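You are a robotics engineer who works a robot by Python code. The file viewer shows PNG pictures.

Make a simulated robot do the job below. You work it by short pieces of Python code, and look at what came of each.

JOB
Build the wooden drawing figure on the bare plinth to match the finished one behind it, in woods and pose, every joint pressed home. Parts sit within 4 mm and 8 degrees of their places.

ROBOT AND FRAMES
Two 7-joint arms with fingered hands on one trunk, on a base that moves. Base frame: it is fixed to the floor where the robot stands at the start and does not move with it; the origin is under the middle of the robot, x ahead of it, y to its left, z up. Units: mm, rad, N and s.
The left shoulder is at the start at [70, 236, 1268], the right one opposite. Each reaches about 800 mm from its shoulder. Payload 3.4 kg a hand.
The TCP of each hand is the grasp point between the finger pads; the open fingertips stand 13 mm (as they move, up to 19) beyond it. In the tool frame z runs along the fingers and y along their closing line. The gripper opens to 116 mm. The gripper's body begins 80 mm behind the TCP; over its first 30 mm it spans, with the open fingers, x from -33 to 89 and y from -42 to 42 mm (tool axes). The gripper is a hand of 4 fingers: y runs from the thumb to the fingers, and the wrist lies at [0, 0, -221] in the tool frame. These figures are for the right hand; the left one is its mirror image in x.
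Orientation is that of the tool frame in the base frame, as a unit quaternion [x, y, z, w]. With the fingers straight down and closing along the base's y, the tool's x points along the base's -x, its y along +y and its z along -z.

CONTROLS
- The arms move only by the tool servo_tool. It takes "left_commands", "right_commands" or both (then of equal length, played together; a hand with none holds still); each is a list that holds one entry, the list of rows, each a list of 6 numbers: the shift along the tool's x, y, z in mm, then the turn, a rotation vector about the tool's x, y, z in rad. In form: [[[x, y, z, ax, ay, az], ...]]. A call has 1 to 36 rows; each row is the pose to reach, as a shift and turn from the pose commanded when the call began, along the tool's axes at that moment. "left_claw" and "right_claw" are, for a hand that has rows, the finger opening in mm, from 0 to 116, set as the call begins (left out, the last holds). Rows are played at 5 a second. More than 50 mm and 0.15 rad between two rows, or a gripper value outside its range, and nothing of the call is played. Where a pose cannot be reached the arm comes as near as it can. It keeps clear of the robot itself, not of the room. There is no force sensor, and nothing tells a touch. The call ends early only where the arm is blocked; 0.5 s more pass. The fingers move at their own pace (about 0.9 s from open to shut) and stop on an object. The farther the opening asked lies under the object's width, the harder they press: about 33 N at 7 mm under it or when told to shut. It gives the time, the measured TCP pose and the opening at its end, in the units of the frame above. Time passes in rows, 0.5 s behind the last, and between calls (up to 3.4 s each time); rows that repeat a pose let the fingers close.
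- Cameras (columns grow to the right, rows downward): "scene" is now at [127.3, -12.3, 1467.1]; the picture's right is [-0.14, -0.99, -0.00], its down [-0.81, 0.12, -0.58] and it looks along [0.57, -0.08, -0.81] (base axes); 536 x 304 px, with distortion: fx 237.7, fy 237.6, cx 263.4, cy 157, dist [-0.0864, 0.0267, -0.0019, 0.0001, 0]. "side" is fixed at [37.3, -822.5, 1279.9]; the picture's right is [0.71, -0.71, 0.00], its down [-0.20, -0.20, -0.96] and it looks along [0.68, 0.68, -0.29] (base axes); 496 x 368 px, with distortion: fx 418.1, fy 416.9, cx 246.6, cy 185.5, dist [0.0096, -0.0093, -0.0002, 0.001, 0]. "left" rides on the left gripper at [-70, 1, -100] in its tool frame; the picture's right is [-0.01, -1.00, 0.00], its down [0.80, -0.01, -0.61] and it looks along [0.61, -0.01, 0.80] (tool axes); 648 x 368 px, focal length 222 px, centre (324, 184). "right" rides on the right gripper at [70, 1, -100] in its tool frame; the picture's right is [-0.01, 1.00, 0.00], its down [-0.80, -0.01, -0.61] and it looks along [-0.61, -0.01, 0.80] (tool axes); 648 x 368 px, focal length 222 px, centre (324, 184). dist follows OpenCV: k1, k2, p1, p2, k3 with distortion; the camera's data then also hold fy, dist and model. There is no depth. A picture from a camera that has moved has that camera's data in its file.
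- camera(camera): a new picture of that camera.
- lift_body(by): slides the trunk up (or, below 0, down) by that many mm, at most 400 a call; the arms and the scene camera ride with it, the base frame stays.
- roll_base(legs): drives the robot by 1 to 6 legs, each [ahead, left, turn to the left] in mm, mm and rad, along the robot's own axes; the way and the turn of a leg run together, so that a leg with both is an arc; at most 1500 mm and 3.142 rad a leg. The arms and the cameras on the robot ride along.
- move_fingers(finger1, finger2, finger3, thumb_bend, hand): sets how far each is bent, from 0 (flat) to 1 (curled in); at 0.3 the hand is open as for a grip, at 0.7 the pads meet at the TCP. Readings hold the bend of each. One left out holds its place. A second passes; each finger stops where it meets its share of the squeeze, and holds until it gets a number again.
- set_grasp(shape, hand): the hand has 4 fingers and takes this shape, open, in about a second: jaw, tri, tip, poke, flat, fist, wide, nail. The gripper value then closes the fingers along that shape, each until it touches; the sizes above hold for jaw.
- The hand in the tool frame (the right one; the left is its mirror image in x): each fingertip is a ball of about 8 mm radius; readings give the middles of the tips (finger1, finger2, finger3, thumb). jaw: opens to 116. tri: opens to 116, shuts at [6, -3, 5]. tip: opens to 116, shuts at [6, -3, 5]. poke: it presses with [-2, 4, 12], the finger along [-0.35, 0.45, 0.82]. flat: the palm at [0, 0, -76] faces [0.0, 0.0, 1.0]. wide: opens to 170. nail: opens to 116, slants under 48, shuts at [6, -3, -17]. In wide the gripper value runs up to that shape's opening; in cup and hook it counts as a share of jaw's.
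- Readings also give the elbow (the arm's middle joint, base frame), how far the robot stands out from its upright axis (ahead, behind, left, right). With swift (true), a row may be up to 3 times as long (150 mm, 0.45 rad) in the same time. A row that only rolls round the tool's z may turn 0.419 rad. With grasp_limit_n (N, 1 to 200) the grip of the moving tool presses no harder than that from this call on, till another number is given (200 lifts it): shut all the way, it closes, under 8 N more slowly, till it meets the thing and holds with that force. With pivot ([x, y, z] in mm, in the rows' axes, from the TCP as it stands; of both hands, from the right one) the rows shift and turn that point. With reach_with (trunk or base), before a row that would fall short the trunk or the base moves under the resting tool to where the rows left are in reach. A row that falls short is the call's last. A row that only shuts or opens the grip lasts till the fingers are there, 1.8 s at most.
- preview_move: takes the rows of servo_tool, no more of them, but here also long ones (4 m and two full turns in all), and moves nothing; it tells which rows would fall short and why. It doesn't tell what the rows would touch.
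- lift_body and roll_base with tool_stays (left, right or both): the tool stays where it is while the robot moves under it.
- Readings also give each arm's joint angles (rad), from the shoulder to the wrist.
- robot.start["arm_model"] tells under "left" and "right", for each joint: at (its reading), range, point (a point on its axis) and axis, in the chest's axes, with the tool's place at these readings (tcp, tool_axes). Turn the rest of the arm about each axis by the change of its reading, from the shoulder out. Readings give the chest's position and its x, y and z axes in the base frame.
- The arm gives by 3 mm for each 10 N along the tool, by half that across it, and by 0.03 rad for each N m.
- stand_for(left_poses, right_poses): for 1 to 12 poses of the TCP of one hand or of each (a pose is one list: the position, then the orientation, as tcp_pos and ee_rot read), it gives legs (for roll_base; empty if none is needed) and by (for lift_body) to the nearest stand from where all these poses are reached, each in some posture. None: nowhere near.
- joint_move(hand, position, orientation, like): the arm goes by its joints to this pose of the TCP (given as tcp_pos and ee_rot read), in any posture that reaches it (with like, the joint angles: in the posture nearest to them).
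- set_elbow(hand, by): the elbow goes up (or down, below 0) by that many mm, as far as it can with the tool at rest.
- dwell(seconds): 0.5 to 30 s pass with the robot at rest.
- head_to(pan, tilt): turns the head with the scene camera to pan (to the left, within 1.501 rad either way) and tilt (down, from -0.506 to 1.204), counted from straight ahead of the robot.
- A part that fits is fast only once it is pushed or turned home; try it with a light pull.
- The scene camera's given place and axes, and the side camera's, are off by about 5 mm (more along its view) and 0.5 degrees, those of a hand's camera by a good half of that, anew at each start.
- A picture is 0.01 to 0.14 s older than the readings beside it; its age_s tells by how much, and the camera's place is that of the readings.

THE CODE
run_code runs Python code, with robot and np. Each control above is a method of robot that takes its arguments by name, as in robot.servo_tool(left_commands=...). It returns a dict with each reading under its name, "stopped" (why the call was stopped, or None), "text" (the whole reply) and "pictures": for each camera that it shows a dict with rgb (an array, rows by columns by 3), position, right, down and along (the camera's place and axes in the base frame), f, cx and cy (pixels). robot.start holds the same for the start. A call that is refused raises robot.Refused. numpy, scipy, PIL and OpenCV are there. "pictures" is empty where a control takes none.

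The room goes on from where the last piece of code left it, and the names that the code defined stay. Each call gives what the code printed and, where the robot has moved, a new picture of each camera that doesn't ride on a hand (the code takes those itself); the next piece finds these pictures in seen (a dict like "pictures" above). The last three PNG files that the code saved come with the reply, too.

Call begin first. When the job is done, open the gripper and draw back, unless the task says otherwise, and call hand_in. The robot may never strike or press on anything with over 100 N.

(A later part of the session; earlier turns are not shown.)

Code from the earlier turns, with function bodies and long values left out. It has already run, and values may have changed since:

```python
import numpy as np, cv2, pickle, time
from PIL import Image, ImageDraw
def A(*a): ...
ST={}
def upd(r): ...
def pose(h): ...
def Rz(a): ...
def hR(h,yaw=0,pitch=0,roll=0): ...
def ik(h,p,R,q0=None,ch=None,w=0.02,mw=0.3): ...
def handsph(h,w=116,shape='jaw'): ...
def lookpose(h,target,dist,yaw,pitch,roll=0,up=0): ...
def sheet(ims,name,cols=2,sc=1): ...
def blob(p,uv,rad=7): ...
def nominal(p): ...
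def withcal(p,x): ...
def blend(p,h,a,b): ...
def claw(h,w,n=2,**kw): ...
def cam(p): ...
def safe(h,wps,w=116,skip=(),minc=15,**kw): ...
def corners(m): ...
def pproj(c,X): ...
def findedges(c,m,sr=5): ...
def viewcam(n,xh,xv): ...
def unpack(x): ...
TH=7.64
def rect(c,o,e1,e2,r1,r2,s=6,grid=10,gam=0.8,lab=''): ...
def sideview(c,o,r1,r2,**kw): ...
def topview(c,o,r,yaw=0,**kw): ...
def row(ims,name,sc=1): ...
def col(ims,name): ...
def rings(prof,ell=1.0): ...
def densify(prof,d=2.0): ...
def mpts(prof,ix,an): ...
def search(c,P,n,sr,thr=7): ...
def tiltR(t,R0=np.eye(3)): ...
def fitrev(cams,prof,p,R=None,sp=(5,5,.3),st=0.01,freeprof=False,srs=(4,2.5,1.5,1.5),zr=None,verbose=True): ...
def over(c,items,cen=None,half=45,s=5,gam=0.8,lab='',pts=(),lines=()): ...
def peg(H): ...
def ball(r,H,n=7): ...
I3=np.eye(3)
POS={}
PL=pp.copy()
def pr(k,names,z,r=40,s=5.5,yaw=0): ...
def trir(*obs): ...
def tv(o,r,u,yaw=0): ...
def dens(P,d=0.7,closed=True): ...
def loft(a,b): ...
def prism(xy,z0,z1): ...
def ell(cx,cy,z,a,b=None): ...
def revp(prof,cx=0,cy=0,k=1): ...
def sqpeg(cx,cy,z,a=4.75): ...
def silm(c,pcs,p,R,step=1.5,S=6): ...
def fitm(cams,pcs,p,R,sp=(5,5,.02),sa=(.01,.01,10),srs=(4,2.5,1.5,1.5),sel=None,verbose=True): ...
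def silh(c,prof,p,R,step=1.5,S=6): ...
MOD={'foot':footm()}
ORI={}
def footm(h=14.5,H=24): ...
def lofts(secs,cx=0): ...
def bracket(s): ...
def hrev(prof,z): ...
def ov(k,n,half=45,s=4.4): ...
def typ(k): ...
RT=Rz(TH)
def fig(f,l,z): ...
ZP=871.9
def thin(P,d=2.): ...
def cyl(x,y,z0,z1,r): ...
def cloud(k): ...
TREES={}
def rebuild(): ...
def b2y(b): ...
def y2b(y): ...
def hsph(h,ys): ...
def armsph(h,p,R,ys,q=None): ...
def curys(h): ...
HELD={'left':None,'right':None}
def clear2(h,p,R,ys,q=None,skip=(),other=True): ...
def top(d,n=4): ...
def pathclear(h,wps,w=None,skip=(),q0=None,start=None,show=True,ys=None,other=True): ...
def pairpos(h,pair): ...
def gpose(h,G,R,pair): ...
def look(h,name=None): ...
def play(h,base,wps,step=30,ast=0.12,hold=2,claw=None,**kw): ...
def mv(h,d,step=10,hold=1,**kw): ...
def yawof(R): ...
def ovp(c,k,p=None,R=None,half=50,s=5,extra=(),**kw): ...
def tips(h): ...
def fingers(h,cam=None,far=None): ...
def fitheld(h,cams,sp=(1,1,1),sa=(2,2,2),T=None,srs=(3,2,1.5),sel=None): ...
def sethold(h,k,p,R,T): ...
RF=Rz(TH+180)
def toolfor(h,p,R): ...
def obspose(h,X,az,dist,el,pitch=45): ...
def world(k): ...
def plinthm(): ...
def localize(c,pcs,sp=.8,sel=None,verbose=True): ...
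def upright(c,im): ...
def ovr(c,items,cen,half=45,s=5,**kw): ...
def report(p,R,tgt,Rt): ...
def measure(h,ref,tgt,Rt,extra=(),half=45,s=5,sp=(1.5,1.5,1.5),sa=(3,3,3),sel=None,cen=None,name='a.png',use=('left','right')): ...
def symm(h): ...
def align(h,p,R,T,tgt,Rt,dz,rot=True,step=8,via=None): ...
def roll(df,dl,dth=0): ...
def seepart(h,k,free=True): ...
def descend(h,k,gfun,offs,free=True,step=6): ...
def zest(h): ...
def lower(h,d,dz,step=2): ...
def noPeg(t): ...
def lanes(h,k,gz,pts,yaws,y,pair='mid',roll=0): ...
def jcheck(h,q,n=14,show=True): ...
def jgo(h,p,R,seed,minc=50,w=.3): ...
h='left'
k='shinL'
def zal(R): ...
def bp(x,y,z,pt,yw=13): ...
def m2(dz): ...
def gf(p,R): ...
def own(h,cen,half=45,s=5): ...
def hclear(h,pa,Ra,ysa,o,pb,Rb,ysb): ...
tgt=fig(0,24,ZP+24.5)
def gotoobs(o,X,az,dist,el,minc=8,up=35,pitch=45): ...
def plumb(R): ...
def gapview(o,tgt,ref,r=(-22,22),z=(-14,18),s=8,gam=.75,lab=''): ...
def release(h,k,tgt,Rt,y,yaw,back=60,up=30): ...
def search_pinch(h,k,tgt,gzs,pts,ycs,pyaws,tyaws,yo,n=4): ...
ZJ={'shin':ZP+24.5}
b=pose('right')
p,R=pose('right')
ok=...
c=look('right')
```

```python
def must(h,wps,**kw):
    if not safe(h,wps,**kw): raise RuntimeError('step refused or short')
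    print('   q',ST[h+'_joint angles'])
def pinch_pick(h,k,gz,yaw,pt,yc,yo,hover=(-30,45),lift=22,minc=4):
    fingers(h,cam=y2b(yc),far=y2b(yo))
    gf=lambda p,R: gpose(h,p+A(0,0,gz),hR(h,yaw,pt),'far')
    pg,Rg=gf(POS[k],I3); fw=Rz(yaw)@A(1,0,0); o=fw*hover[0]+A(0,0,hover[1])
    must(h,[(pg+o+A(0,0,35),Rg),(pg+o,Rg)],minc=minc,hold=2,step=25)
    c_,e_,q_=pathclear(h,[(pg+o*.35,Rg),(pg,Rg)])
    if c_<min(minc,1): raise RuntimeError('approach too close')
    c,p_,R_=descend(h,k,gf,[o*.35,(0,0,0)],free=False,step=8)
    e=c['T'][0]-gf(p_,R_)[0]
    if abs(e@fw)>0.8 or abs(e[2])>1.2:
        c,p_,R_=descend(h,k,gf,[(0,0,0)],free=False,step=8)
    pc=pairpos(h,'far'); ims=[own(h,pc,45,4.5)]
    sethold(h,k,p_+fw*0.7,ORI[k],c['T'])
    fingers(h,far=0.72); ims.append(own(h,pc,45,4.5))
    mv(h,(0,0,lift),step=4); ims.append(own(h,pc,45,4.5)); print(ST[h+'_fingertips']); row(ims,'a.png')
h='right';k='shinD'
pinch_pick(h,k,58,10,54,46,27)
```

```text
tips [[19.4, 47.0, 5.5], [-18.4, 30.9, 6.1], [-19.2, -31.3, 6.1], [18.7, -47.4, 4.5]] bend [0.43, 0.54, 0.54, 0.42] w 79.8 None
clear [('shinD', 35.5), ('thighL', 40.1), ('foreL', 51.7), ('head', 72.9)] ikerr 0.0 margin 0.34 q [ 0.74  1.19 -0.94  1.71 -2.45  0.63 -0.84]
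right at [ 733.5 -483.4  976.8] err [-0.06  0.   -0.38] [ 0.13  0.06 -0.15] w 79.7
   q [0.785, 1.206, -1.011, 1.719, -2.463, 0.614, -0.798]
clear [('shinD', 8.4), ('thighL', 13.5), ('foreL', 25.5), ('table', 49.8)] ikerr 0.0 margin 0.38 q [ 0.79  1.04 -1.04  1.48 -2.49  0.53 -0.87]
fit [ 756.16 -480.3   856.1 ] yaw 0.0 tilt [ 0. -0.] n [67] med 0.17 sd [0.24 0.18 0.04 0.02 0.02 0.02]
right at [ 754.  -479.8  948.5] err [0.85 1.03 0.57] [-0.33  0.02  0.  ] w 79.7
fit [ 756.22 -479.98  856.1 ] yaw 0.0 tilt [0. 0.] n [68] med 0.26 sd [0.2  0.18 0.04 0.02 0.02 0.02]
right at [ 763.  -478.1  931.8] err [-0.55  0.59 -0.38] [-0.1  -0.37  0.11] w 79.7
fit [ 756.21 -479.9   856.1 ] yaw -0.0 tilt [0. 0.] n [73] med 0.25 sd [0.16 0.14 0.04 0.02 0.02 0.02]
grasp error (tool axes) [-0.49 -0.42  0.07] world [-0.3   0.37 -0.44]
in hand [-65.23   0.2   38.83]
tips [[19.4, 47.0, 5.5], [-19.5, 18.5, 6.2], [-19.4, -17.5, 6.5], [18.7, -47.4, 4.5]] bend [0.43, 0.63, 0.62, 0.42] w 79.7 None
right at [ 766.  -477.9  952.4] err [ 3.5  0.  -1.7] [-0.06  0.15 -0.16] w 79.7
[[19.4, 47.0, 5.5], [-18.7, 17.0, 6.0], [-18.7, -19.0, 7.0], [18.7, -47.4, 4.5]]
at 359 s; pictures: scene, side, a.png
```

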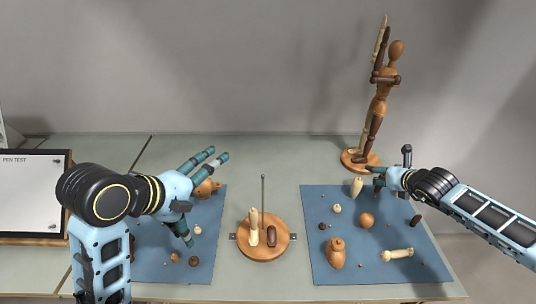

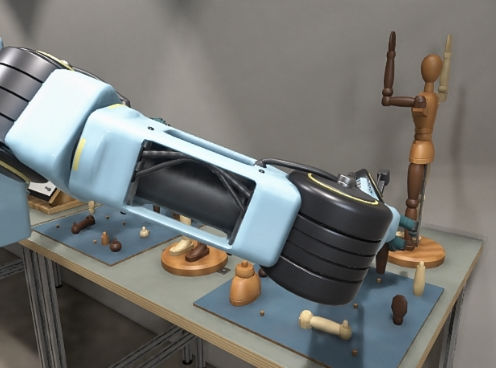

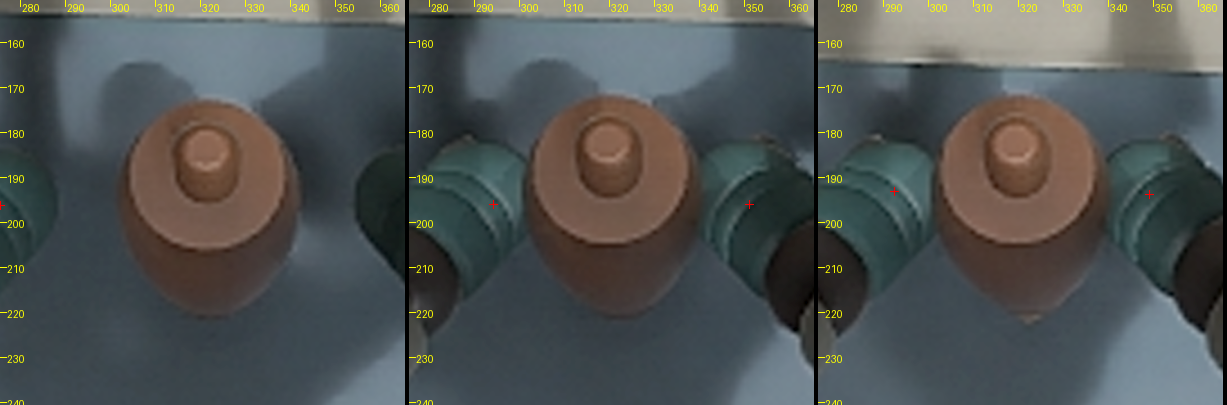

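```python
p0,R0=pose(h)
must(h,[(p0+A(-10,0,70),R0),(A(640,-330,1040),hR(h,45,54))],minc=5)
tgt=fig(0,-24,ZJ['shin'])
Rt_=hR(h,72,54); pt_=tgt-Rt_@HELD[h][1]
for az in(-10,-20,-35,-50):
  for dist in(205,230):
    p,R=obspose('left',tgt+A(0,0,18),az,dist,10); q,e,mg=ik('left',p,R,A(.9,.8,-.9,2.2,.9,-1.2,-1.1),w=.1)
    print(az,dist,top(clear2('left',p,R,(94,94),q,other=False),2),round(hclear(h,pt_+A(0,0,15),Rt_,(47,27),'left',p,R,(94,94))),q,'%.1f %.2f'%(e,mg))
print(pose('left')[0],ST['left_joint angles'])
```

```text
clear [('thighL', 28.4), ('foreL', 47.0), ('head', 61.7), ('kneeL', 75.6)] ikerr 0.0 margin 0.43 q [ 0.92  1.26 -1.05  2.01 -1.86  0.62 -1.47]
right at [ 640.2 -334.1 1042. ] err [ 0.2 -4.1  2. ] [-0.04  0.02  0.13] w 79.7
   q [0.897, 1.274, -1.019, 2.025, -1.85, 0.62, -1.489]
-10 205 [('shinL', 59.4), ('table', 60.4)] 38 [ 0.58  0.5  -1.24  2.19  0.04 -1.45 -0.52] 0.0 0.33
-10 230 [('table', 64.8), ('kneeD', 72.1)] 59 [ 0.54  0.53 -1.26  2.27  0.01 -1.5  -0.49] 0.0 0.24
-20 205 [('shinL', 55.6), ('table', 60.4)] 39 [ 0.56  0.63 -1.16  2.22  0.19 -1.26 -0.7 ] 0.0 0.29
-20 230 [('kneeD', 60.6), ('table', 64.8)] 60 [ 0.52  0.69 -1.17  2.32  0.16 -1.28 -0.68] 0.0 0.20
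-35 205 [('shinL', 53.5), ('table', 60.4)] 46 [ 0.59  0.79 -1.09  2.19  0.51 -0.99 -1.04] 0.0 0.33
-35 230 [('table', 64.8), ('kneeD', 67.1)] 65 [ 0.56  0.88 -1.08  2.28  0.51 -0.98 -1.02] 0.0 0.24
-50 205 [('kneeD', 52.4), ('shinL', 54.8)] 51 [ 0.68  0.86 -1.08  2.05  0.96 -0.82 -1.53] 0.0 0.46
-50 230 [('elbowL', 57.6), ('kneeD', 59.3)] 75 [ 0.66  0.96 -1.06  2.12  1.   -0.79 -1.55] 0.0 0.39
[ 500.7  -21.1 1079.6] [0.267, 0.061, -0.14, 2.424, 0.408, -1.897, 3.019]
at 361 s; pictures: scene, side
```

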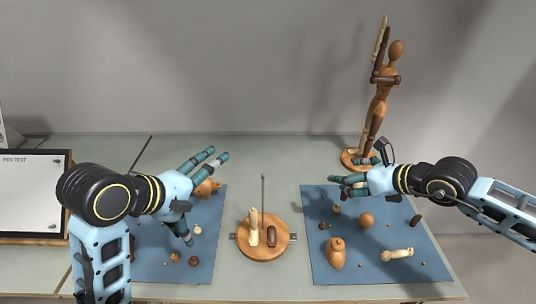

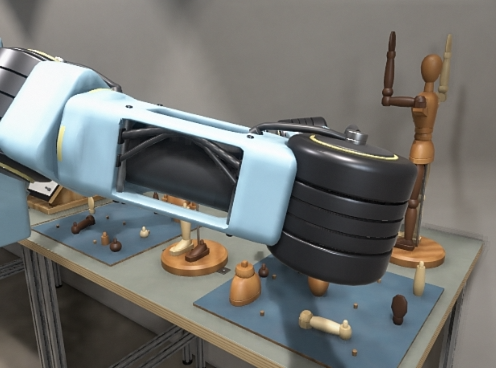

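```python
must('left',[(A(530,20,1080),hR('left',-25,45,0))])
upd(robot.set_elbow(hand='left',by=80)); print(ST['left_joint angles'],ST['left_elbow'])
must('left',[(A(530,20,1070),hR('left',-25,45,90))]); must('left',[(A(510,-20,1040),hR('left',-25,45,180))])
po,Ro=obspose('left',tgt+A(0,0,18),-25,200,10)
must('left',[(po+Rz(-25)@A(-20,0,50),Ro),(po,Ro)],hold=1)
bk=-(Rz(72)@A(1,0,0))
must(h,[(pt_+bk*70+A(0,0,45),Rt_),(pt_+A(0,0,22),Rt_)],minc=6,hold=1,step=20)
ref=plinthm()+world('footD')+world('footL')+world('shinL'); EX=[(MOD['foot'],POS['footD'],RF)]
for kk in('footD','footL'): POS[kk][2]=ZP+.5
p_,R_,T,cs=measure(h,ref,tgt,plumb(pose(h)[1]@HELD[h][2]),EX,half=66,s=5,sa=(3,3,.01),sp=(3,3,2),cen=tgt+A(0,0,45))
```

```text
clear [('rod', 80.7), ('kneeD', 127.1), ('shinL', 130.2), ('neck', 133.8)] ikerr 0.0 margin 0.10 q [ 0.44  0.69 -0.27  2.28  0.88 -1.51  1.78]
left at [ 529.4   22.4 1080.9] err [-0.6  2.4  0.9] [ 0.12 -0.18  0.19] w 167.4
   q [0.386, 0.564, -0.188, 2.297, 0.808, -1.606, 1.7]
[0.593, 0.986, -0.487, 2.297, 1.021, -1.279, 1.946] [177.6, 276.5, 1114.4]
clear [('rod', 101.9), ('kneeD', 117.4), ('neck', 119.6), ('shinL', 130.9)] ikerr 0.0 margin 0.23 q [ 0.77  1.1  -0.73  2.28  1.05 -1.14  0.45]
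left at [ 529.4   18.1 1067.9] err [-0.6 -1.9 -2.1] [-0.22  0.09 -0.02] w 167.4
   q [0.75, 1.11, -0.717, 2.292, 1.04, -1.136, 0.461]
clear [('rod', 63.0), ('shinL', 107.3), ('kneeD', 110.4), ('neck', 110.7)] ikerr 0.0 margin 0.15 q [ 0.91  1.1  -1.02  2.36  0.87 -1.09 -0.9 ]
left at [ 509.9  -19.2 1040.7] err [-0.1  0.8  0.7] [ 0.18 -0.08  0.08] w 167.4
   q [0.892, 1.105, -1.002, 2.379, 0.86, -1.094, -0.895]
clear [('shinL', 50.3), ('plinth', 59.2), ('table', 59.8), ('footL', 73.5)] ikerr 0.0 margin 0.13 q [ 0.72  0.72 -1.28  2.2   0.32 -1.13 -0.69]
left at [ 498.7 -122.3  928.4] err [1.59 0.58 0.48] [ 0.18 -0.08  0.08] w 167.4
   q [0.735, 0.724, -1.297, 2.213, 0.304, -1.136, -0.668]
clear [('rod', 12.3), ('footD', 13.6), ('shinL', 24.0), ('footL', 38.5)] ikerr 0.0 margin 0.43 q [ 0.97  0.83 -1.21  1.9  -1.82  0.67 -1.77]
right at [ 563.4 -147.2  994.1] err [-4.8   2.37  0.1 ] [ 0.01  0.25 -0.04] w 79.7
   q [0.946, 0.829, -1.187, 1.932, -1.848, 0.684, -1.742]
loc left [-0.51 -0.1  -0.01]
loc right [0.21 0.45 0.06]
fit [ 562.46 -154.61  917.61] yaw 61.8 tilt [-0.67  0.94] n [147, 54] med 0.22 sd [0.49 0.24 0.29 0.27 0.5  0.02]
offset f,l,z [-3.54  2.11 21.21] rot about f,l,z [-1.02 -0.54 -0.  ]
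at 377 s; pictures: scene, side, a.png
```

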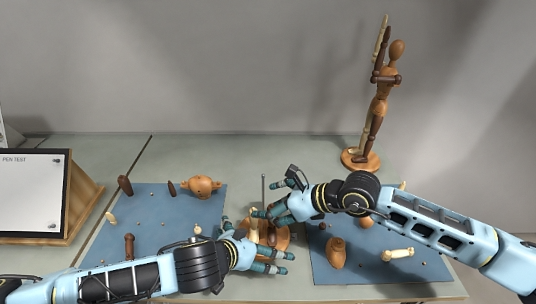

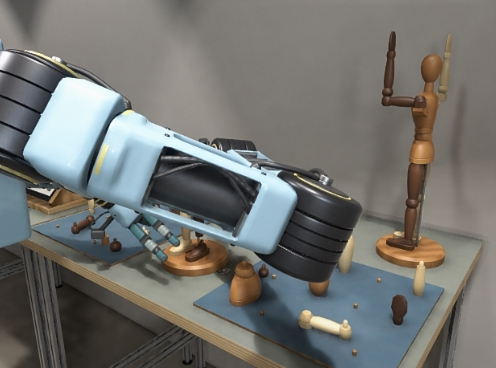

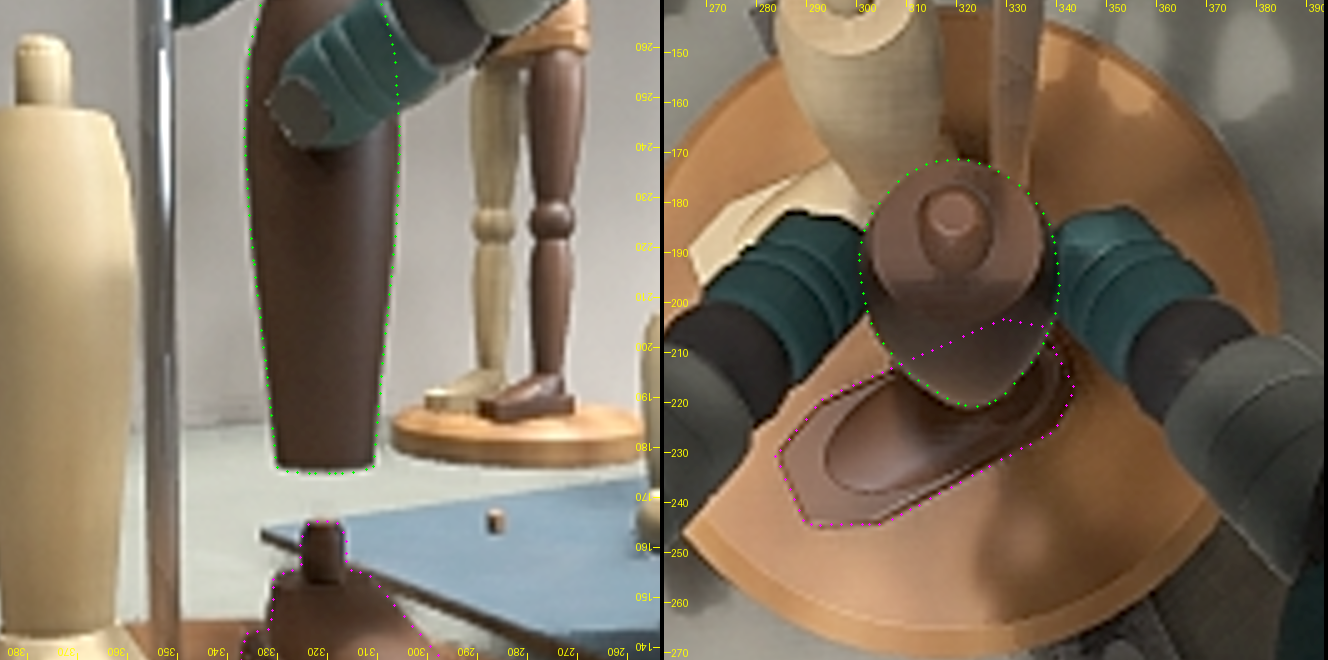

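```python
def insert(h,ref,tgt,Rt,EX,p_,R_,T,cs,over_=5.5,pull=3,sa=(1,1,.01),sel=None,zr=(-22,22),hover=13,half=50,cenz=25,step=4,rr=22):
    """Rt None: round part, only plumb it"""
    k=HELD[h][0]; o=0 if h=='right' else 1; ims=[]
    want=lambda R: plumb(R) if Rt is None else Rt
    def M(name=None,spz=1):
        p,R,T,cs=measure(h,ref,tgt,want(pose(h)[1]@HELD[h][2]),EX,half=half,s=300/half,sa=sa,sp=(1,1,spz),cen=tgt+A(0,0,cenz),name=name,sel=sel)
        ims.append(sideview(cs[o],tgt,(-rr,rr),zr,s=165/rr,gam=.75)); return p,R,T,cs,RT.T@(p-tgt)
    sethold(h,k,p_,R_,T)
    for it in range(3):
        align(h,p_,R_,T,tgt,want(R_),hover,step=step,rot=(it==0))
        p_,R_,T,cs,d=M('a.png')
        if np.hypot(d[0],d[1])<1.3: break
    else: row(ims,'b.png'); raise RuntimeError('not centred')
    ims[:]=ims[-1:]
    lower(h,d,d[2]-4.5); p_,R_,T,cs,d=M(spz=3)
    if d[2]>6.8 or np.hypot(d[0],d[1])>1.8: row(ims,'b.png'); raise RuntimeError('peg did not enter')
    mv(h,(0,0,-d[2]-over_),step=1.5); p_,R_,T,cs,d1=M(spz=3); print('PRESSED',d1,T[0])
    if pull:
        mv(h,(0,0,over_+pull),step=1.5); p_,R_,T,cs,d2=M(spz=3); print('PULLED',d2,T[0]); mv(h,(0,0,-pull),step=1.5)
    else: mv(h,(0,0,over_),step=1.5)
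    row(ims,'b.png'); return p_,R_,T,cs
p_,R_,T,cs=insert(h,ref,tgt,None,EX,p_,R_,T,cs)
```

```text
in hand [-65.79   0.63  39.24]
right at [ 570.8 -151.5  986.9] err [ 1.81 -0.75  1.13] [-0.09 -0.46 -0.12] w 79.7
loc left [-0.53 -0.09 -0.05]
loc right [-0.48  1.06  0.45]
fit [ 568.88 -157.25  909.86] yaw 61.8 tilt [-0.51  0.01] n [139, 50] med 0.22 sd [0.53 0.26 0.26 0.29 0.54 0.02]
offset f,l,z [ 2.47 -1.36 13.46] rot about f,l,z [-0.08 -0.5   0.08]
right at [ 570.1 -150.6  985. ] err [ 1.7   0.26 -0.93] [0.03 0.12 0.06] w 79.7
loc left [-0.48 -0.09 -0.05]
loc right [ 0.73 -0.02 -0.5 ]
fit [ 566.51 -155.58  908.68] yaw 61.9 tilt [-0.41  0.13] n [142, 52] med 0.24 sd [0.52 0.25 0.33 0.29 0.53 0.02]
offset f,l,z [ 0.34  0.61 12.28] rot about f,l,z [-0.18 -0.38  0.03]
right at [ 569.2 -150.2  978.4] err [-0.64  1.05  1.18] [-0.05 -0.1  -0.13] w 79.7
loc left [-0.5  -0.08 -0.06]
loc right [0.38 0.37 0.24]
fit [ 566.64 -156.22  901.39] yaw 61.8 tilt [-1.18  0.47] n [138, 51] med 0.22 sd [0.53 0.26 0.28 0.29 0.56 0.02]
offset f,l,z [ 0.39 -0.04  4.99] rot about f,l,z [-0.62 -1.1   0.1 ]
right at [ 567.6 -150.1  970.5] err [-1.6   0.1   2.59] [0.14 0.16 0.18] w 79.7
loc left [-0.53 -0.09 -0.06]
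loc right [-0.67  0.28  0.19]
fit [ 566.51 -156.21  896.  ] yaw 61.9 tilt [-0.61  0.19] n [127, 50] med 0.23 sd [0.53 0.26 0.34 0.29 0.59 0.02]
offset f,l,z [ 0.27 -0.02 -0.4 ] rot about f,l,z [-0.27 -0.58  0.04]
PRESSED [ 0.27 -0.02 -0.4 ] [ 569.01 -150.47  969.96]
right at [ 568.6 -150.2  972.2] err [ 1.  -0.1 -6.8] [-0.06  0.34 -0.1 ] w 79.7
loc left [-0.56 -0.09 -0.04]
loc right [ 0.16  0.82 -1.03]
fit [ 566.43 -156.18  895.9 ] yaw 61.8 tilt [-0.62  0.15] n [127, 48] med 0.24 sd [0.59 0.28 0.34 0.31 0.62 0.02]
offset f,l,z [ 0.18  0.02 -0.5 ] rot about f,l,z [-0.24 -0.6   0.02]
PULLED [ 0.18  0.02 -0.5 ] [ 568.5  -150.93  973.47]
right at [ 568.6 -149.9  971.8] err [0.  0.3 2.6] [ 0.09 -0.12  0.03] w 79.7
at 384 s; pictures: scene, side, a.png, b.png
```

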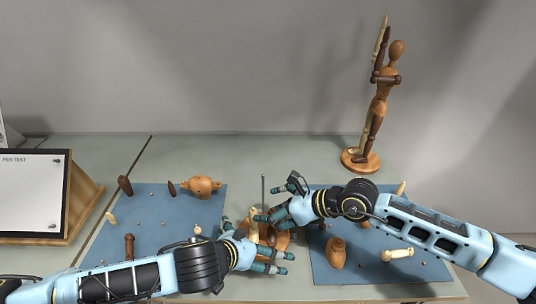

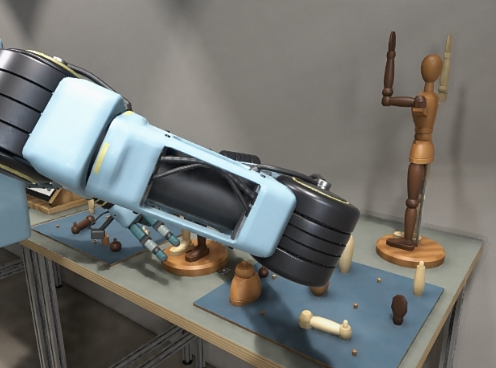

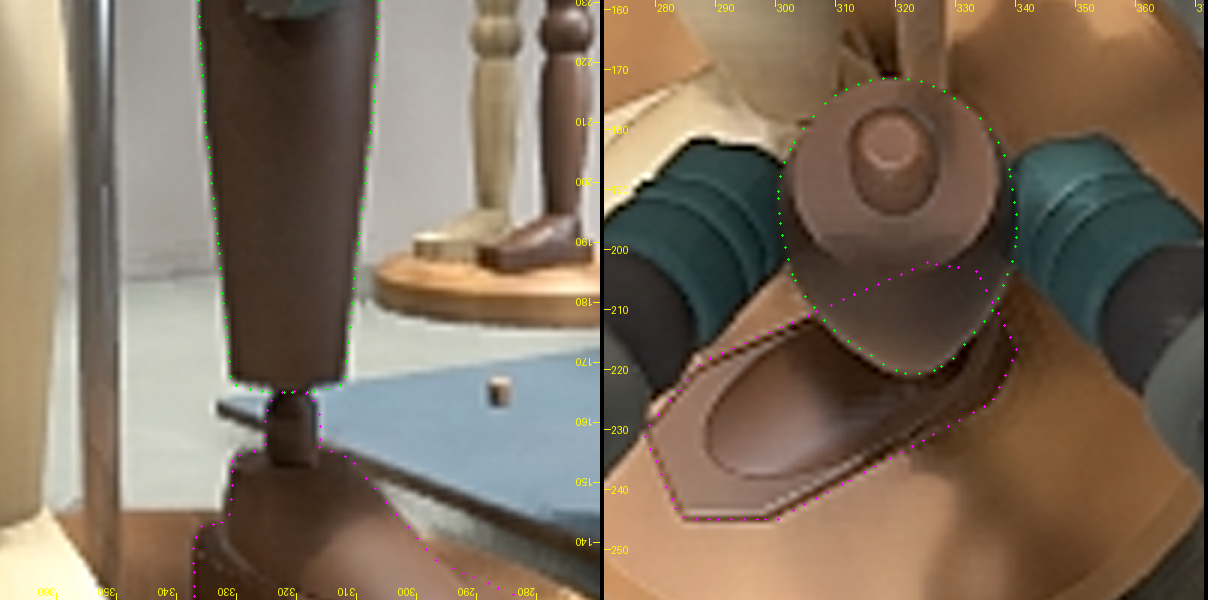

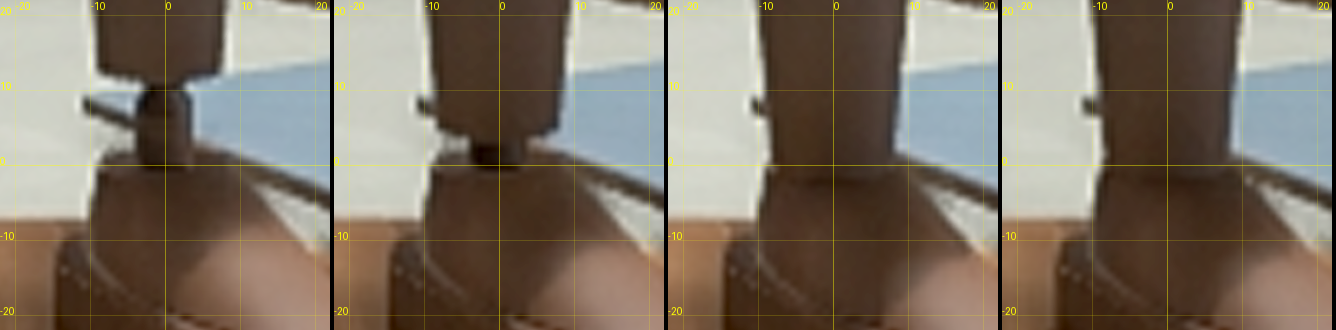

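```python
release(h,k,tgt,I3,28,72,back=70,up=40)
search_pinch('right','kneeL',fig(0,24,ZJ['knee']),(11.5,),(45,54),(40,50,60),(-30,-10,10,30,50,70,90),(-20,-5,10,25,40,55),28)
search_pinch('left','kneeD',fig(0,-24,ZJ['knee']),(11.5,),(45,54),(40,50,60),(-90,-70,-50,-30,-10,10),(-40,-25,-10,5,20,35),28)
```

```text
tips [[19.4, 47.0, 5.5], [-18.9, 29.1, 5.4], [-19.4, -28.2, 5.3], [18.7, -47.4, 4.5]] bend [0.43, 0.56, 0.56, 0.42] w 79.7 None
clear [('shinD', 11.4), ('otherarm', 28.7), ('shinL', 29.5), ('rod', 37.6)] ikerr 0.0 margin 0.45 q [ 0.91  1.1  -1.14  2.06 -1.58  0.65 -1.93]
right at [ 545.5 -218.6 1012.4] err [-1.67 -1.83  0.1 ] [-0.01 -0.07  0.14] w 79.7
gz 11.5 pt 45 yc 40 pick ['-30:3', '-10:2', '10:0', '30:3', '50:0', '70:3', '90:3'] place ['-20:12', '-5:9', '10:2', '25:-5', '40:-7', '55:-4']
gz 11.5 pt 45 yc 50 pick ['-30:3', '-10:2', '10:0', '30:3', '50:0', '70:3', '90:3'] place ['-20:12', '-5:9', '10:2', '25:-5', '40:-7', '55:-4']
gz 11.5 pt 45 yc 60 pick ['-30:3', '-10:2', '10:0', '30:2', '50:0', '70:3', '90:3'] place ['-20:12', '-5:9', '10:2', '25:-5', '40:-7', '55:-4']
gz 11.5 pt 54 yc 40 pick ['-30:3', '-10:1', '10:-5', '30:-2', '50:-11', '70:-6', '90:-2'] place ['-20:12', '-5:9', '10:2', '25:-5', '40:-7', '55:-5']
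gz 11.5 pt 54 yc 50 pick ['-30:3', '-10:1', '10:-5', '30:-2', '50:-11', '70:-6', '90:-2'] place ['-20:12', '-5:9', '10:2', '25:-5', '40:-7', '55:-5']
gz 11.5 pt 54 yc 60 pick ['-30:3', '-10:1', '10:-5', '30:-2', '50:-11', '70:-6', '90:-2'] place ['-20:12', '-5:9', '10:2', '25:-5', '40:-7', '55:-5']
gz 11.5 pt 45 yc 40 pick ['-90:3', '-70:3', '-50:3', '-30:-5', '-10:0', '10:3'] place ['-40:-4', '-25:-7', '-10:-5', '5:2', '20:8', '35:12']
gz 11.5 pt 45 yc 50 pick ['-90:3', '-70:3', '-50:3', '-30:-5', '-10:0', '10:3'] place ['-40:-4', '-25:-7', '-10:-5', '5:2', '20:8', '35:12']
gz 11.5 pt 45 yc 60 pick ['-90:3', '-70:3', '-50:3', '-30:-5', '-10:0', '10:3'] place ['-40:-4', '-25:-7', '-10:-5', '5:2', '20:8', '35:12']
gz 11.5 pt 54 yc 40 pick ['-90:3', '-70:3', '-50:3', '-30:-8', '-10:-1', '10:3'] place ['-40:-4', '-25:-7', '-10:-5', '5:2', '20:8', '35:12']
gz 11.5 pt 54 yc 50 pick ['-90:3', '-70:3', '-50:3', '-30:-8', '-10:-1', '10:3'] place ['-40:-4', '-25:-7', '-10:-5', '5:2', '20:8', '35:12']
gz 11.5 pt 54 yc 60 pick ['-90:3', '-70:3', '-50:3', '-30:-8', '-10:-1', '10:3'] place ['-40:-4', '-25:-7', '-10:-5', '5:2', '20:8', '35:12']
at 387 s; pictures: scene, side
```

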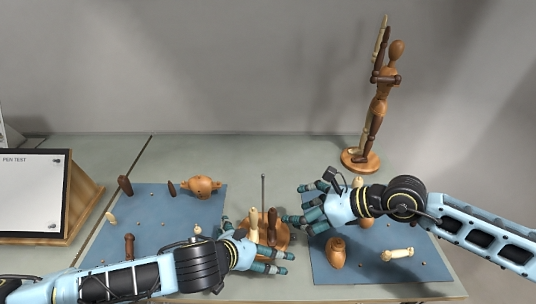

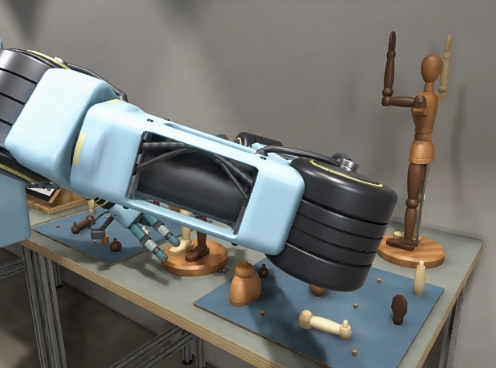

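```python
def basefl(): x,y,t=ST['robot x, y, heading']; return (RT.T@(A(x,y,0)-A(PL[0],PL[1],0)))[:2]
def rollto(f,l,minc=40):
    d=A(f,l)-basefl(); D=RT@A(d[0],d[1],0); best={}
    for hh in('left','right'):
        p,R=pose(hh); q=A(ST[hh+'_joint angles']); C,r=armsph(hh,p,R,curys(hh),q)
        for a in np.linspace(0,1,12):
            for kk,v in clear2(hh,p+D*a,R,curys(hh),None,other=False).items(): best[kk]=min(best.get(kk,1e9),v)
            for kk,Tr in TREES.items():
                if not(HELD[hh] and kk==HELD[hh][0]): best[kk]=min(best[kk] if kk in best else 1e9,float((Tr.query(C[-7:]+D*a,distance_upper_bound=300)[0]-r[-7:]).min()))
    for hh in HELD:
        if HELD[hh]: best.pop(HELD[hh][0],None)
    print('roll clear',top(best))
    if top(best)[0][1]<minc: raise RuntimeError('roll too close')
    roll(d[0],d[1],np.radians(TH)-ST['robot x, y, heading'][2])
b=pose('left'); must('left',[(b[0]+A(-10,20,80),b[1]),(A(520,20,1120),hR('left',-25,45,180))])
must('left',[(A(540,20,1160),hR('left',-20,45,90))]); must('left',[(A(545,20,1170),hR('left',-15,45,0))])
must('right',[(A(560,-380,1120),hR('right',45,45))]); must('right',[(A(560,-400,1150),hR('right',45,45,90))]); must('right',[(A(560,-400,1170),hR('right',45,45,180))])
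upd(robot.set_grasp(shape='jaw',hand='left')); upd(robot.set_grasp(shape='wide',hand='right'))
rollto(-510,-300)
lanes('left','kneeL',11.5,(40,45),range(-50,41,10),(45,28),'far')
```

```text
clear [('otherarm', 30.7), ('shinL', 55.1), ('plinth', 71.9), ('table', 72.3)] ikerr 0.0 margin 0.11 q [ 1.04  1.17 -0.84  2.31  1.21 -1.18 -1.07]
left at [ 518.5   18.7 1121.2] err [-1.5 -1.3  1.2] [-0.32  0.03  0.11] w 167.4
   q [1.031, 1.183, -0.829, 2.321, 1.215, -1.175, -1.054]
clear [('rod', 114.8), ('otherarm', 150.1), ('shinL', 170.0), ('shinD', 190.8)] ikerr 0.0 margin 0.20 q [ 1.05  0.98 -0.69  2.22  1.15 -1.42  0.55]
left at [ 541.8   21.7 1159.6] err [ 1.8  1.7 -0.4] [ 0.23  0.3  -0.2 ] w 167.4
   q [1.068, 1.0, -0.71, 2.224, 1.176, -1.407, 0.55]
clear [('rod', 119.9), ('otherarm', 166.4), ('shinL', 178.9), ('easel', 191.0)] ikerr 0.0 margin 0.29 q [ 0.98  0.82 -0.58  2.21  1.02 -1.6   2.17]
left at [ 545.9   19.4 1169.9] err [ 0.9 -0.6 -0.1] [-0.25  0.08 -0.28] w 167.4
   q [0.969, 0.824, -0.555, 2.222, 1.03, -1.609, 2.162]
clear [('shinD', 73.7), ('rod', 85.3), ('pelvis', 101.7), ('shinL', 104.9)] ikerr 0.0 margin 0.24 q [ 1.09  1.58 -0.94  2.27 -1.5   0.9  -1.52]
right at [ 560.3 -379.5 1119.4] err [ 0.3  0.5 -0.6] [ 0.06 -0.05  0.08] w 79.7
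   q [1.066, 1.587, -0.906, 2.274, -1.506, 0.904, -1.51]
clear [('pelvis', 173.2), ('head', 192.4), ('rod', 201.3), ('uarmL', 218.7)] ikerr 0.0 margin 0.25 q [ 1.11  1.62 -0.86  2.22 -1.38  0.97 -0.03]
right at [ 560.5 -402.3 1149.2] err [ 0.5 -2.3 -0.8] [ 0.17 -0.18 -0.24] w 79.7
   q [1.075, 1.639, -0.824, 2.234, -1.372, 0.956, -0.026]
clear [('pelvis', 199.6), ('head', 208.8), ('uarmL', 223.3), ('model', 242.9)] ikerr 0.0 margin 0.30 q [ 1.1   1.59 -0.77  2.19 -1.35  1.04  1.55]
right at [ 559.4 -398.5 1170.1] err [-0.6  1.5  0.1] [-0.16 -0.03  0.25] w 79.7
   q [1.07, 1.602, -0.738, 2.211, -1.353, 1.04, 1.56]
roll clear [('rod', 62.0), ('shinD', 163.8), ('shinL', 163.9), ('pelvis', 217.5)]
base 101.5 -498.5 0.13 fig [-506.13 -301.45    0.  ] None chest z 1233.0
kneeL 40 -50:table 3 | -40:table 3 | -30:table 3 | -20:table 3 | -10:head 2 | 0:head -1 | 10:head 2 | 20:table 3 | 30:table 3 | 40:table 3
kneeL 45 -50:table 3 | -40:table 3 | -30:table 3 | -20:table 3 | -10:head 2 | 0:head -2 | 10:head -0 | 20:table 3 | 30:table 3 | 40:table 3
at 408 s; pictures: scene, side
```

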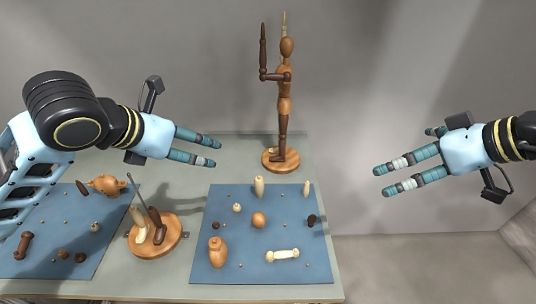

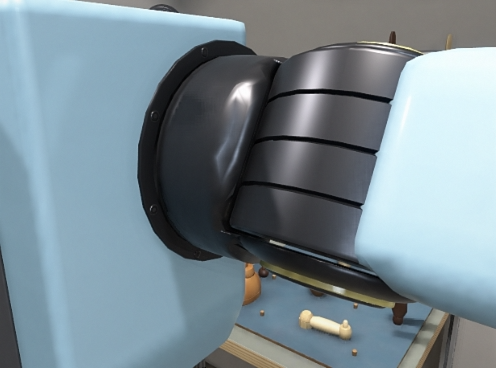

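```python
h='left';k='kneeL'
must(h,[(A(640,-330,1040),hR(h,-22,45))])
pinch_pick(h,k,11.5,-22,45,46,27,hover=(-12,45))
```

```text
clear [('rod', 98.2), ('head', 110.5), ('shinD', 122.7), ('pelvis', 123.9)] ikerr 0.0 margin 0.30 q [ 0.77  0.71 -0.77  2.02  0.77 -1.25  2.01]
left at [ 638.8 -328.6 1038. ] err [-1.2  1.4 -2. ] [0.   0.07 0.03] w 115.2
   q [0.763, 0.695, -0.763, 2.025, 0.754, -1.274, 2.014]
tips [[-18.9, 47.3, 3.4], [18.9, 30.6, 6.6], [19.2, -30.9, 5.9], [-17.5, -47.6, 4.5]] bend [0.43, 0.54, 0.54, 0.42] w 79.1 None
clear [('kneeL', 31.4), ('head', 31.8), ('thighL', 47.3), ('table', 48.2)] ikerr 0.0 margin 0.53 q [ 0.68  0.56 -0.88  1.72  0.6  -1.    1.94]
left at [ 680.1 -342.6  933.9] err [1.13 1.87 4.61] [0.03 0.22 0.04] w 79.2
   q [0.682, 0.567, -0.876, 1.73, 0.607, -1.012, 1.941]
clear [('table', 3.2), ('kneeL', 8.5), ('head', 11.3), ('mpegs', 21.0)] ikerr 0.0 margin 0.83 q [ 0.65  0.5  -0.92  1.56  0.56 -0.88  1.91]
fit [ 681.46 -344.99  856.1 ] yaw 0.0 tilt [ 0. -0.] n [62] med 0.43 sd [0.33 0.32 0.04 0.02 0.02 0.02]
left at [ 687.  -348.8  901.4] err [-0.   -1.57  1.36] [ 0.14 -0.32  0.12] w 79.2
fit [ 680.53 -345.39  856.1 ] yaw 0.0 tilt [ 0. -0.] n [76] med 0.48 sd [0.17 0.33 0.04 0.02 0.02 0.02]
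left at [ 691.  -349.   883.6] err [ 1.02  0.2  -0.69] [-0.4  -0.11 -0.  ] w 79.2
fit [ 681.12 -344.82  856.1 ] yaw 0.0 tilt [ 0. -0.] n [86] med 0.47 sd [0.16 0.22 0.04 0.02 0.02 0.02]
grasp error (tool axes) [ 0.52 -0.04  0.99] world [ 0.29 -0.17 -1.07]
in hand [26.17  0.19 12.11]
tips [[-18.9, 47.3, 3.4], [19.2, 20.1, 7.3], [19.1, -17.0, 7.3], [-18.3, -46.6, 5.6]] bend [0.43, 0.61, 0.63, 0.42] w 79.2 None
left at [ 692.5 -348.   903.5] err [ 1.4  0.  -2.3] [ 0.09  0.09 -0.47] w 79.2
[[-18.9, 47.3, 3.4], [19.1, 19.8, 8.4], [18.7, -17.2, 7.5], [-18.3, -46.6, 5.6]]
at 418 s; pictures: scene, side, a.png
```

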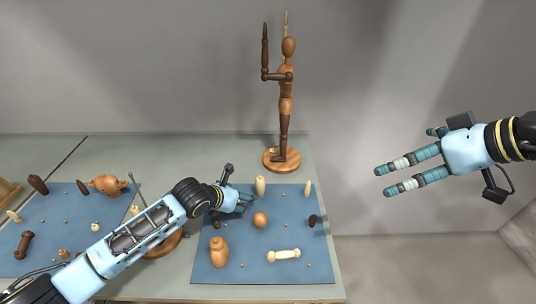

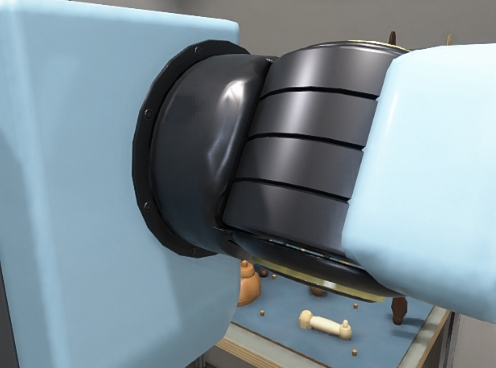

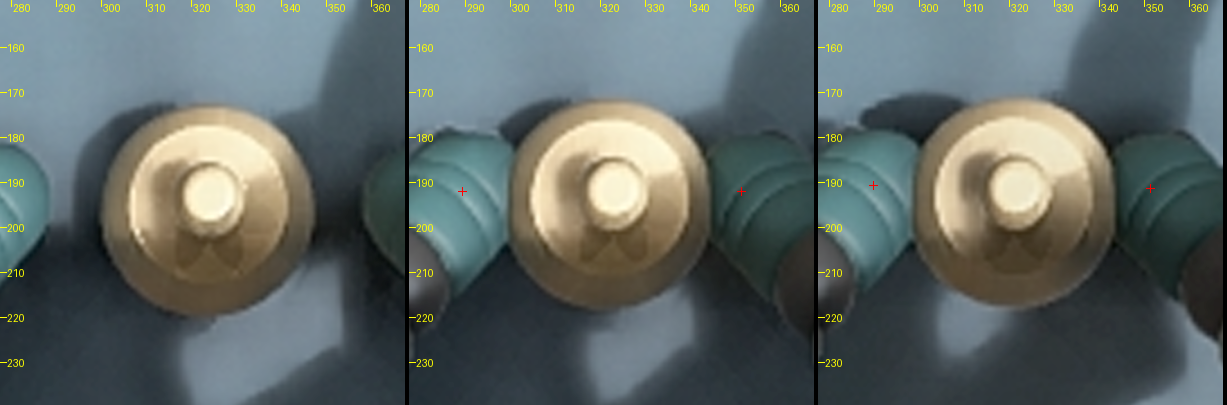

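```python
p0,R0=pose(h)
must(h,[(p0+A(-10,0,70),R0),(A(600,-300,1170),R0)],minc=5)
rollto(-510,0)
tgt=fig(0,24,ZJ['knee'])
def plan_obs(h,pt_,Rt_,X,azs,dists=(200,),el=10,pitch=45):
    o='left' if h=='right' else 'right'
    for az in azs:
      for dist in dists:
        p,R=obspose(o,X,az,dist,el,pitch); q,e,mg=ik(o,p,R,A(ST[o+'_joint angles']),w=.1)
        print(az,dist,top(clear2(o,p,R,(94,94),q,other=False),2),'hands',round(min(hclear(h,pt_+A(0,0,dz),Rt_,curys(h),o,p,R,(94,94)) for dz in(0,25))),q,'%.1f %.2f'%(e,mg))
for yw in(-25,-35,-45,-60): print(yw,top(clear2(h,tgt-hR(h,yw,45)@HELD[h][1],hR(h,yw,45),(47,28),other=False),3))
Rt_=hR(h,-40,45); pt_=tgt-Rt_@HELD[h][1]
plan_obs(h,pt_,Rt_,tgt+A(0,0,10),(45,55,65),(190,210))
```

```text
clear [('head', 28.0), ('thighL', 34.3), ('table', 36.4), ('mpegs', 48.1)] ikerr 0.0 margin 0.38 q [ 0.99  0.76 -0.58  2.13  1.06 -1.56  2.03]
left at [ 600.6 -299.  1172.3] err [0.6 1.  2.3] [0. 0. 0.] w 79.2
   q [0.998, 0.768, -0.579, 2.14, 1.068, -1.562, 2.04]
roll clear [('rod', 62.2), ('shinL', 163.3), ('shinD', 163.3), ('pelvis', 224.1)]
base 58.1 -209.0 0.133 fig [-510.65   -8.75    0.  ] None chest z 1231.8
-25 [('shinL', 0.6), ('rod', 11.6), ('shinD', 13.8)]
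-35 [('shinL', 0.9), ('rod', 11.8), ('shinD', 18.0)]
-45 [('shinL', 0.3), ('rod', 11.7), ('shinD', 22.6)]
-60 [('shinL', 0.3), ('rod', 11.7), ('shinD', 26.9)]
45 190 [('shinD', 64.1), ('rod', 78.7)] hands 24 [ 0.91  0.71 -1.22  2.23 -2.56  1.19  2.35] 0.0 0.28
45 210 [('shinD', 75.7), ('pelvis', 87.4)] hands 39 [ 0.87  0.77 -1.2   2.31 -2.57  1.21  2.36] 0.0 0.20
55 190 [('shinD', 65.9), ('rod', 75.9)] hands 27 [ 0.86  0.77 -1.12  2.18 -2.36  1.06  2.04] 0.0 0.34
55 210 [('shinD', 76.0), ('rod', 90.4)] hands 47 [ 0.83  0.84 -1.1   2.25 -2.35  1.05  2.05] 0.0 0.26
65 190 [('shinD', 69.4), ('rod', 73.9)] hands 33 [ 0.92  0.82 -1.13  2.08 -2.09  0.94  1.73] 0.0 0.43
65 210 [('shinD', 78.1), ('pelvis', 87.4)] hands 48 [ 0.9   0.9  -1.11  2.15 -2.07  0.93  1.72] 0.0 0.37
at 422 s; pictures: scene, side
```

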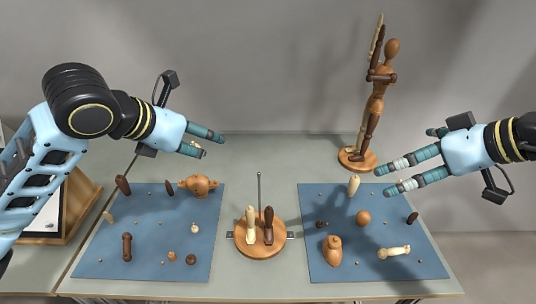

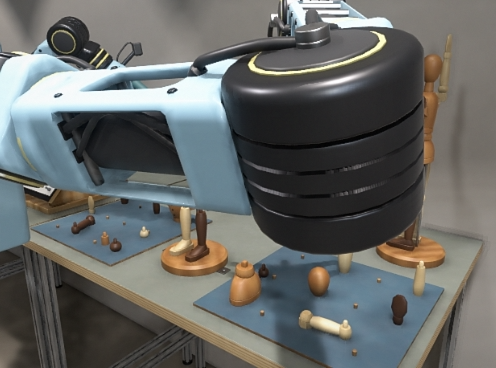

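```python
def bring(h,tgt,Rt_,yaw,az,dist,el=10,cz=12,hov=22,back=70,up=45,pitch=45):
    o='left' if h=='right' else 'right'; pt_=tgt-Rt_@HELD[h][1]
    if az is not None:
        po,Ro=obspose(o,tgt+A(0,0,cz),az,dist,el,pitch); must(o,[(po+Rz(az)@A(-30,0,40),Ro),(po,Ro)],hold=1,minc=10)
    bk=-(Rz(yaw)@A(1,0,0)); must(h,[(pt_+bk*back+A(0,0,up),Rt_),(pt_+A(0,0,hov),Rt_)],minc=4,hold=2,step=20)
bring(h,tgt,Rt_,-40,55,195)
def refnear(ks): return sum([world(x) for x in ks],[])
ref=refnear(['shinL','shinD','footL','footD']); EX=[(MOD['shin'],POS['shinL'],I3)]
p_,R_,T,cs=measure(h,ref,tgt,plumb(pose(h)[1]@HELD[h][2]),EX,half=45,s=7,sa=(3,3,.01),sp=(2,2,2),cen=tgt+A(0,0,25))
```

```text
clear [('shinD', 70.6), ('rod', 80.3), ('pelvis', 103.8), ('shinL', 109.2)] ikerr 0.0 margin 0.13 q [ 0.9   0.8  -1.16  2.2  -2.34  1.04  2.07]
right at [ 522.1 -165.7  997.1] err [2.61 2.36 0.55] [-0.12 -0.1  -0.16] w 168.8
   q [0.895, 0.794, -1.143, 2.203, -2.347, 1.059, 2.068]
clear [('rod', 11.5), ('shinL', 13.2), ('otherarm', 17.1), ('shinD', 33.3)] ikerr 0.0 margin 0.26 q [ 0.76  0.59 -0.83  2.    0.86 -1.21  1.78]
left at [ 567. -116. 1019.] err [-0.37 -0.81 -1.97] [-0.09  0.09 -0.06] w 79.2
   q [0.747, 0.597, -0.829, 2.021, 0.857, -1.215, 1.784]
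loc left [ 0.05 -0.03 -0.37]
loc right [-0.53  0.16  0.41]
fit [ 560.56 -109.19  992.02] yaw -18.1 tilt [-0.39 -0.01] n [81, 54] med 0.41 sd [0.51 0.7  0.3  3.42 2.56 0.02]
offset f,l,z [ 0.62 -0.62 20.12] rot about f,l,z [-0.04 -0.39  0.01]
at 428 s; pictures: scene, side, a.png
```

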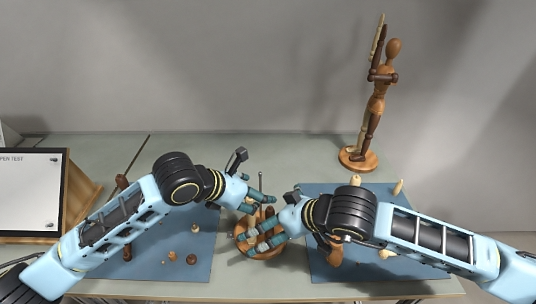

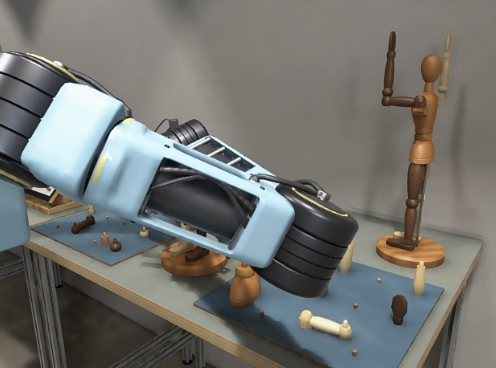

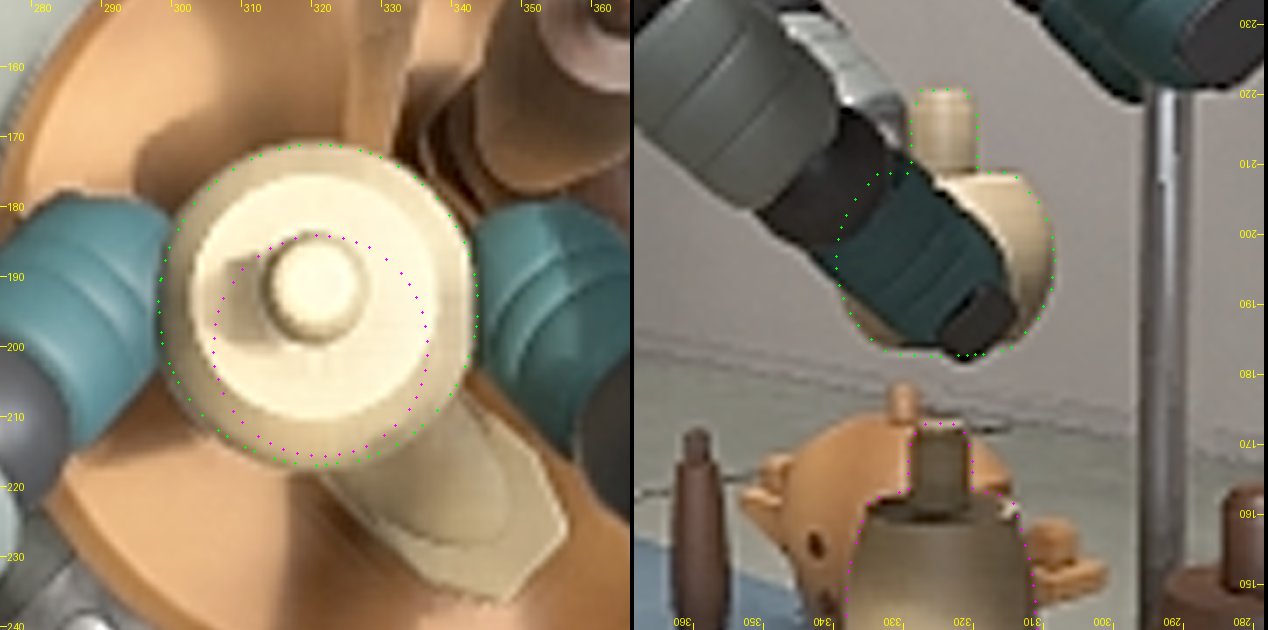

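```python
_search=search
def search(c,P,n,sr,thr=7):
    E,ok=_search(c,P,n,sr,thr)
    for H_ in c.get('_excl',[]):
        ok&=np.array([cv2.pointPolygonTest(H_,(float(a),float(b)),True)<-3.5 for a,b in P])
    return E,ok
def heldhull(c):
    out=[]
    for hh,v in HELD.items():
        if v:
            p,R=pose(hh); G=np.concatenate(MOD[typ(v[0])])[::5]@(R@v[2]).T+p+R@v[1]; out.append(cv2.convexHull(pproj(c,G)[0].astype(np.float32)))
    return out
_localize=localize
def localize(c,pcs,sp=.8,sel=None,verbose=True):
    c=dict(c); c['_excl']=heldhull(c); q=_localize(c,pcs,sp,sel,verbose); q.pop('_excl'); return q
ref=plinthm()+refnear(['shinL','shinD','footL','footD'])
p_,R_,T,cs=insert(h,ref,tgt,None,EX,p_,R_,T,cs,half=40,cenz=15,sa=(1.5,1.5,.01),zr=(-14,36))
```

```text
in hand [25.75  1.55 13.03]
left at [ 566.  -115.5 1014.6] err [-0.02  0.06  2.32] [-0.01 -0.28 -0.03] w 79.2
loc left [ 0.07 -0.18  0.85]
loc right [-0.3   0.19  0.27]
fit [ 560.18 -108.11  985.6 ] yaw -18.1 tilt [-1.4  -0.88] n [81, 54] med 0.42 sd [0.37 0.49 0.29 2.29 1.74 0.02]
offset f,l,z [ 0.38  0.5  13.7 ] rot about f,l,z [ 0.68 -1.5   0.06]
left at [ 567.  -115.8 1005.6] err [1.31 0.24 0.2 ] [0. 0. 0.] w 79.2
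loc left [ 0.67 -0.36  0.12]
loc right [-0.36  0.15  0.23]
fit [ 560.18 -108.37  977.99] yaw -18.1 tilt [-1.03  0.12] n [79, 46] med 0.44 sd [0.39 0.49 0.34 2.43 1.98 0.02]
offset f,l,z [0.34 0.23 6.09] rot about f,l,z [-0.25 -1.01  0.05]
left at [ 567.4 -116.2  991.6] err [ 0.4  -0.4  -2.41] [-0.09 -0.24 -0.01] w 79.2
loc left [ 0.44 -0.99 -0.68]
loc right [-0.48  0.01  0.27]
fit [ 559.72 -109.28  971.66] yaw -18.1 tilt [0.62 1.13] n [87, 50] med 0.35 sd [0.38 0.43 0.32 2.23 1.92 0.02]
offset f,l,z [-0.23 -0.6  -0.24] rot about f,l,z [-1.04  0.77  0.01]
PRESSED [-0.23 -0.6  -0.24] [ 566.05 -115.92  992.16]
left at [ 567.3 -115.9 1001.8] err [-0.1  0.3  1.7] [ 0.1  -0.04  0.04] w 79.2
loc left [-0.18 -0.25  0.81]
loc right [-0.43  0.08  0.27]
fit [ 561.49 -108.02  973.88] yaw -18.1 tilt [ 0.67 -0.35] n [16, 12] med 0.36 sd [0.6  0.69 0.52 2.7  2.47 0.02]
offset f,l,z [1.69 0.41 1.98] rot about f,l,z [ 0.43  0.61 -0.01]
PULLED [1.69 0.41 1.98] [ 566.68 -115.23 1000.97]
left at [ 566.6 -115.5 1000.6] err [-0.7  0.4  1.8] [ 0.04 -0.02 -0.1 ] w 79.2
at 436 s; pictures: scene, side, a.png, b.png
```

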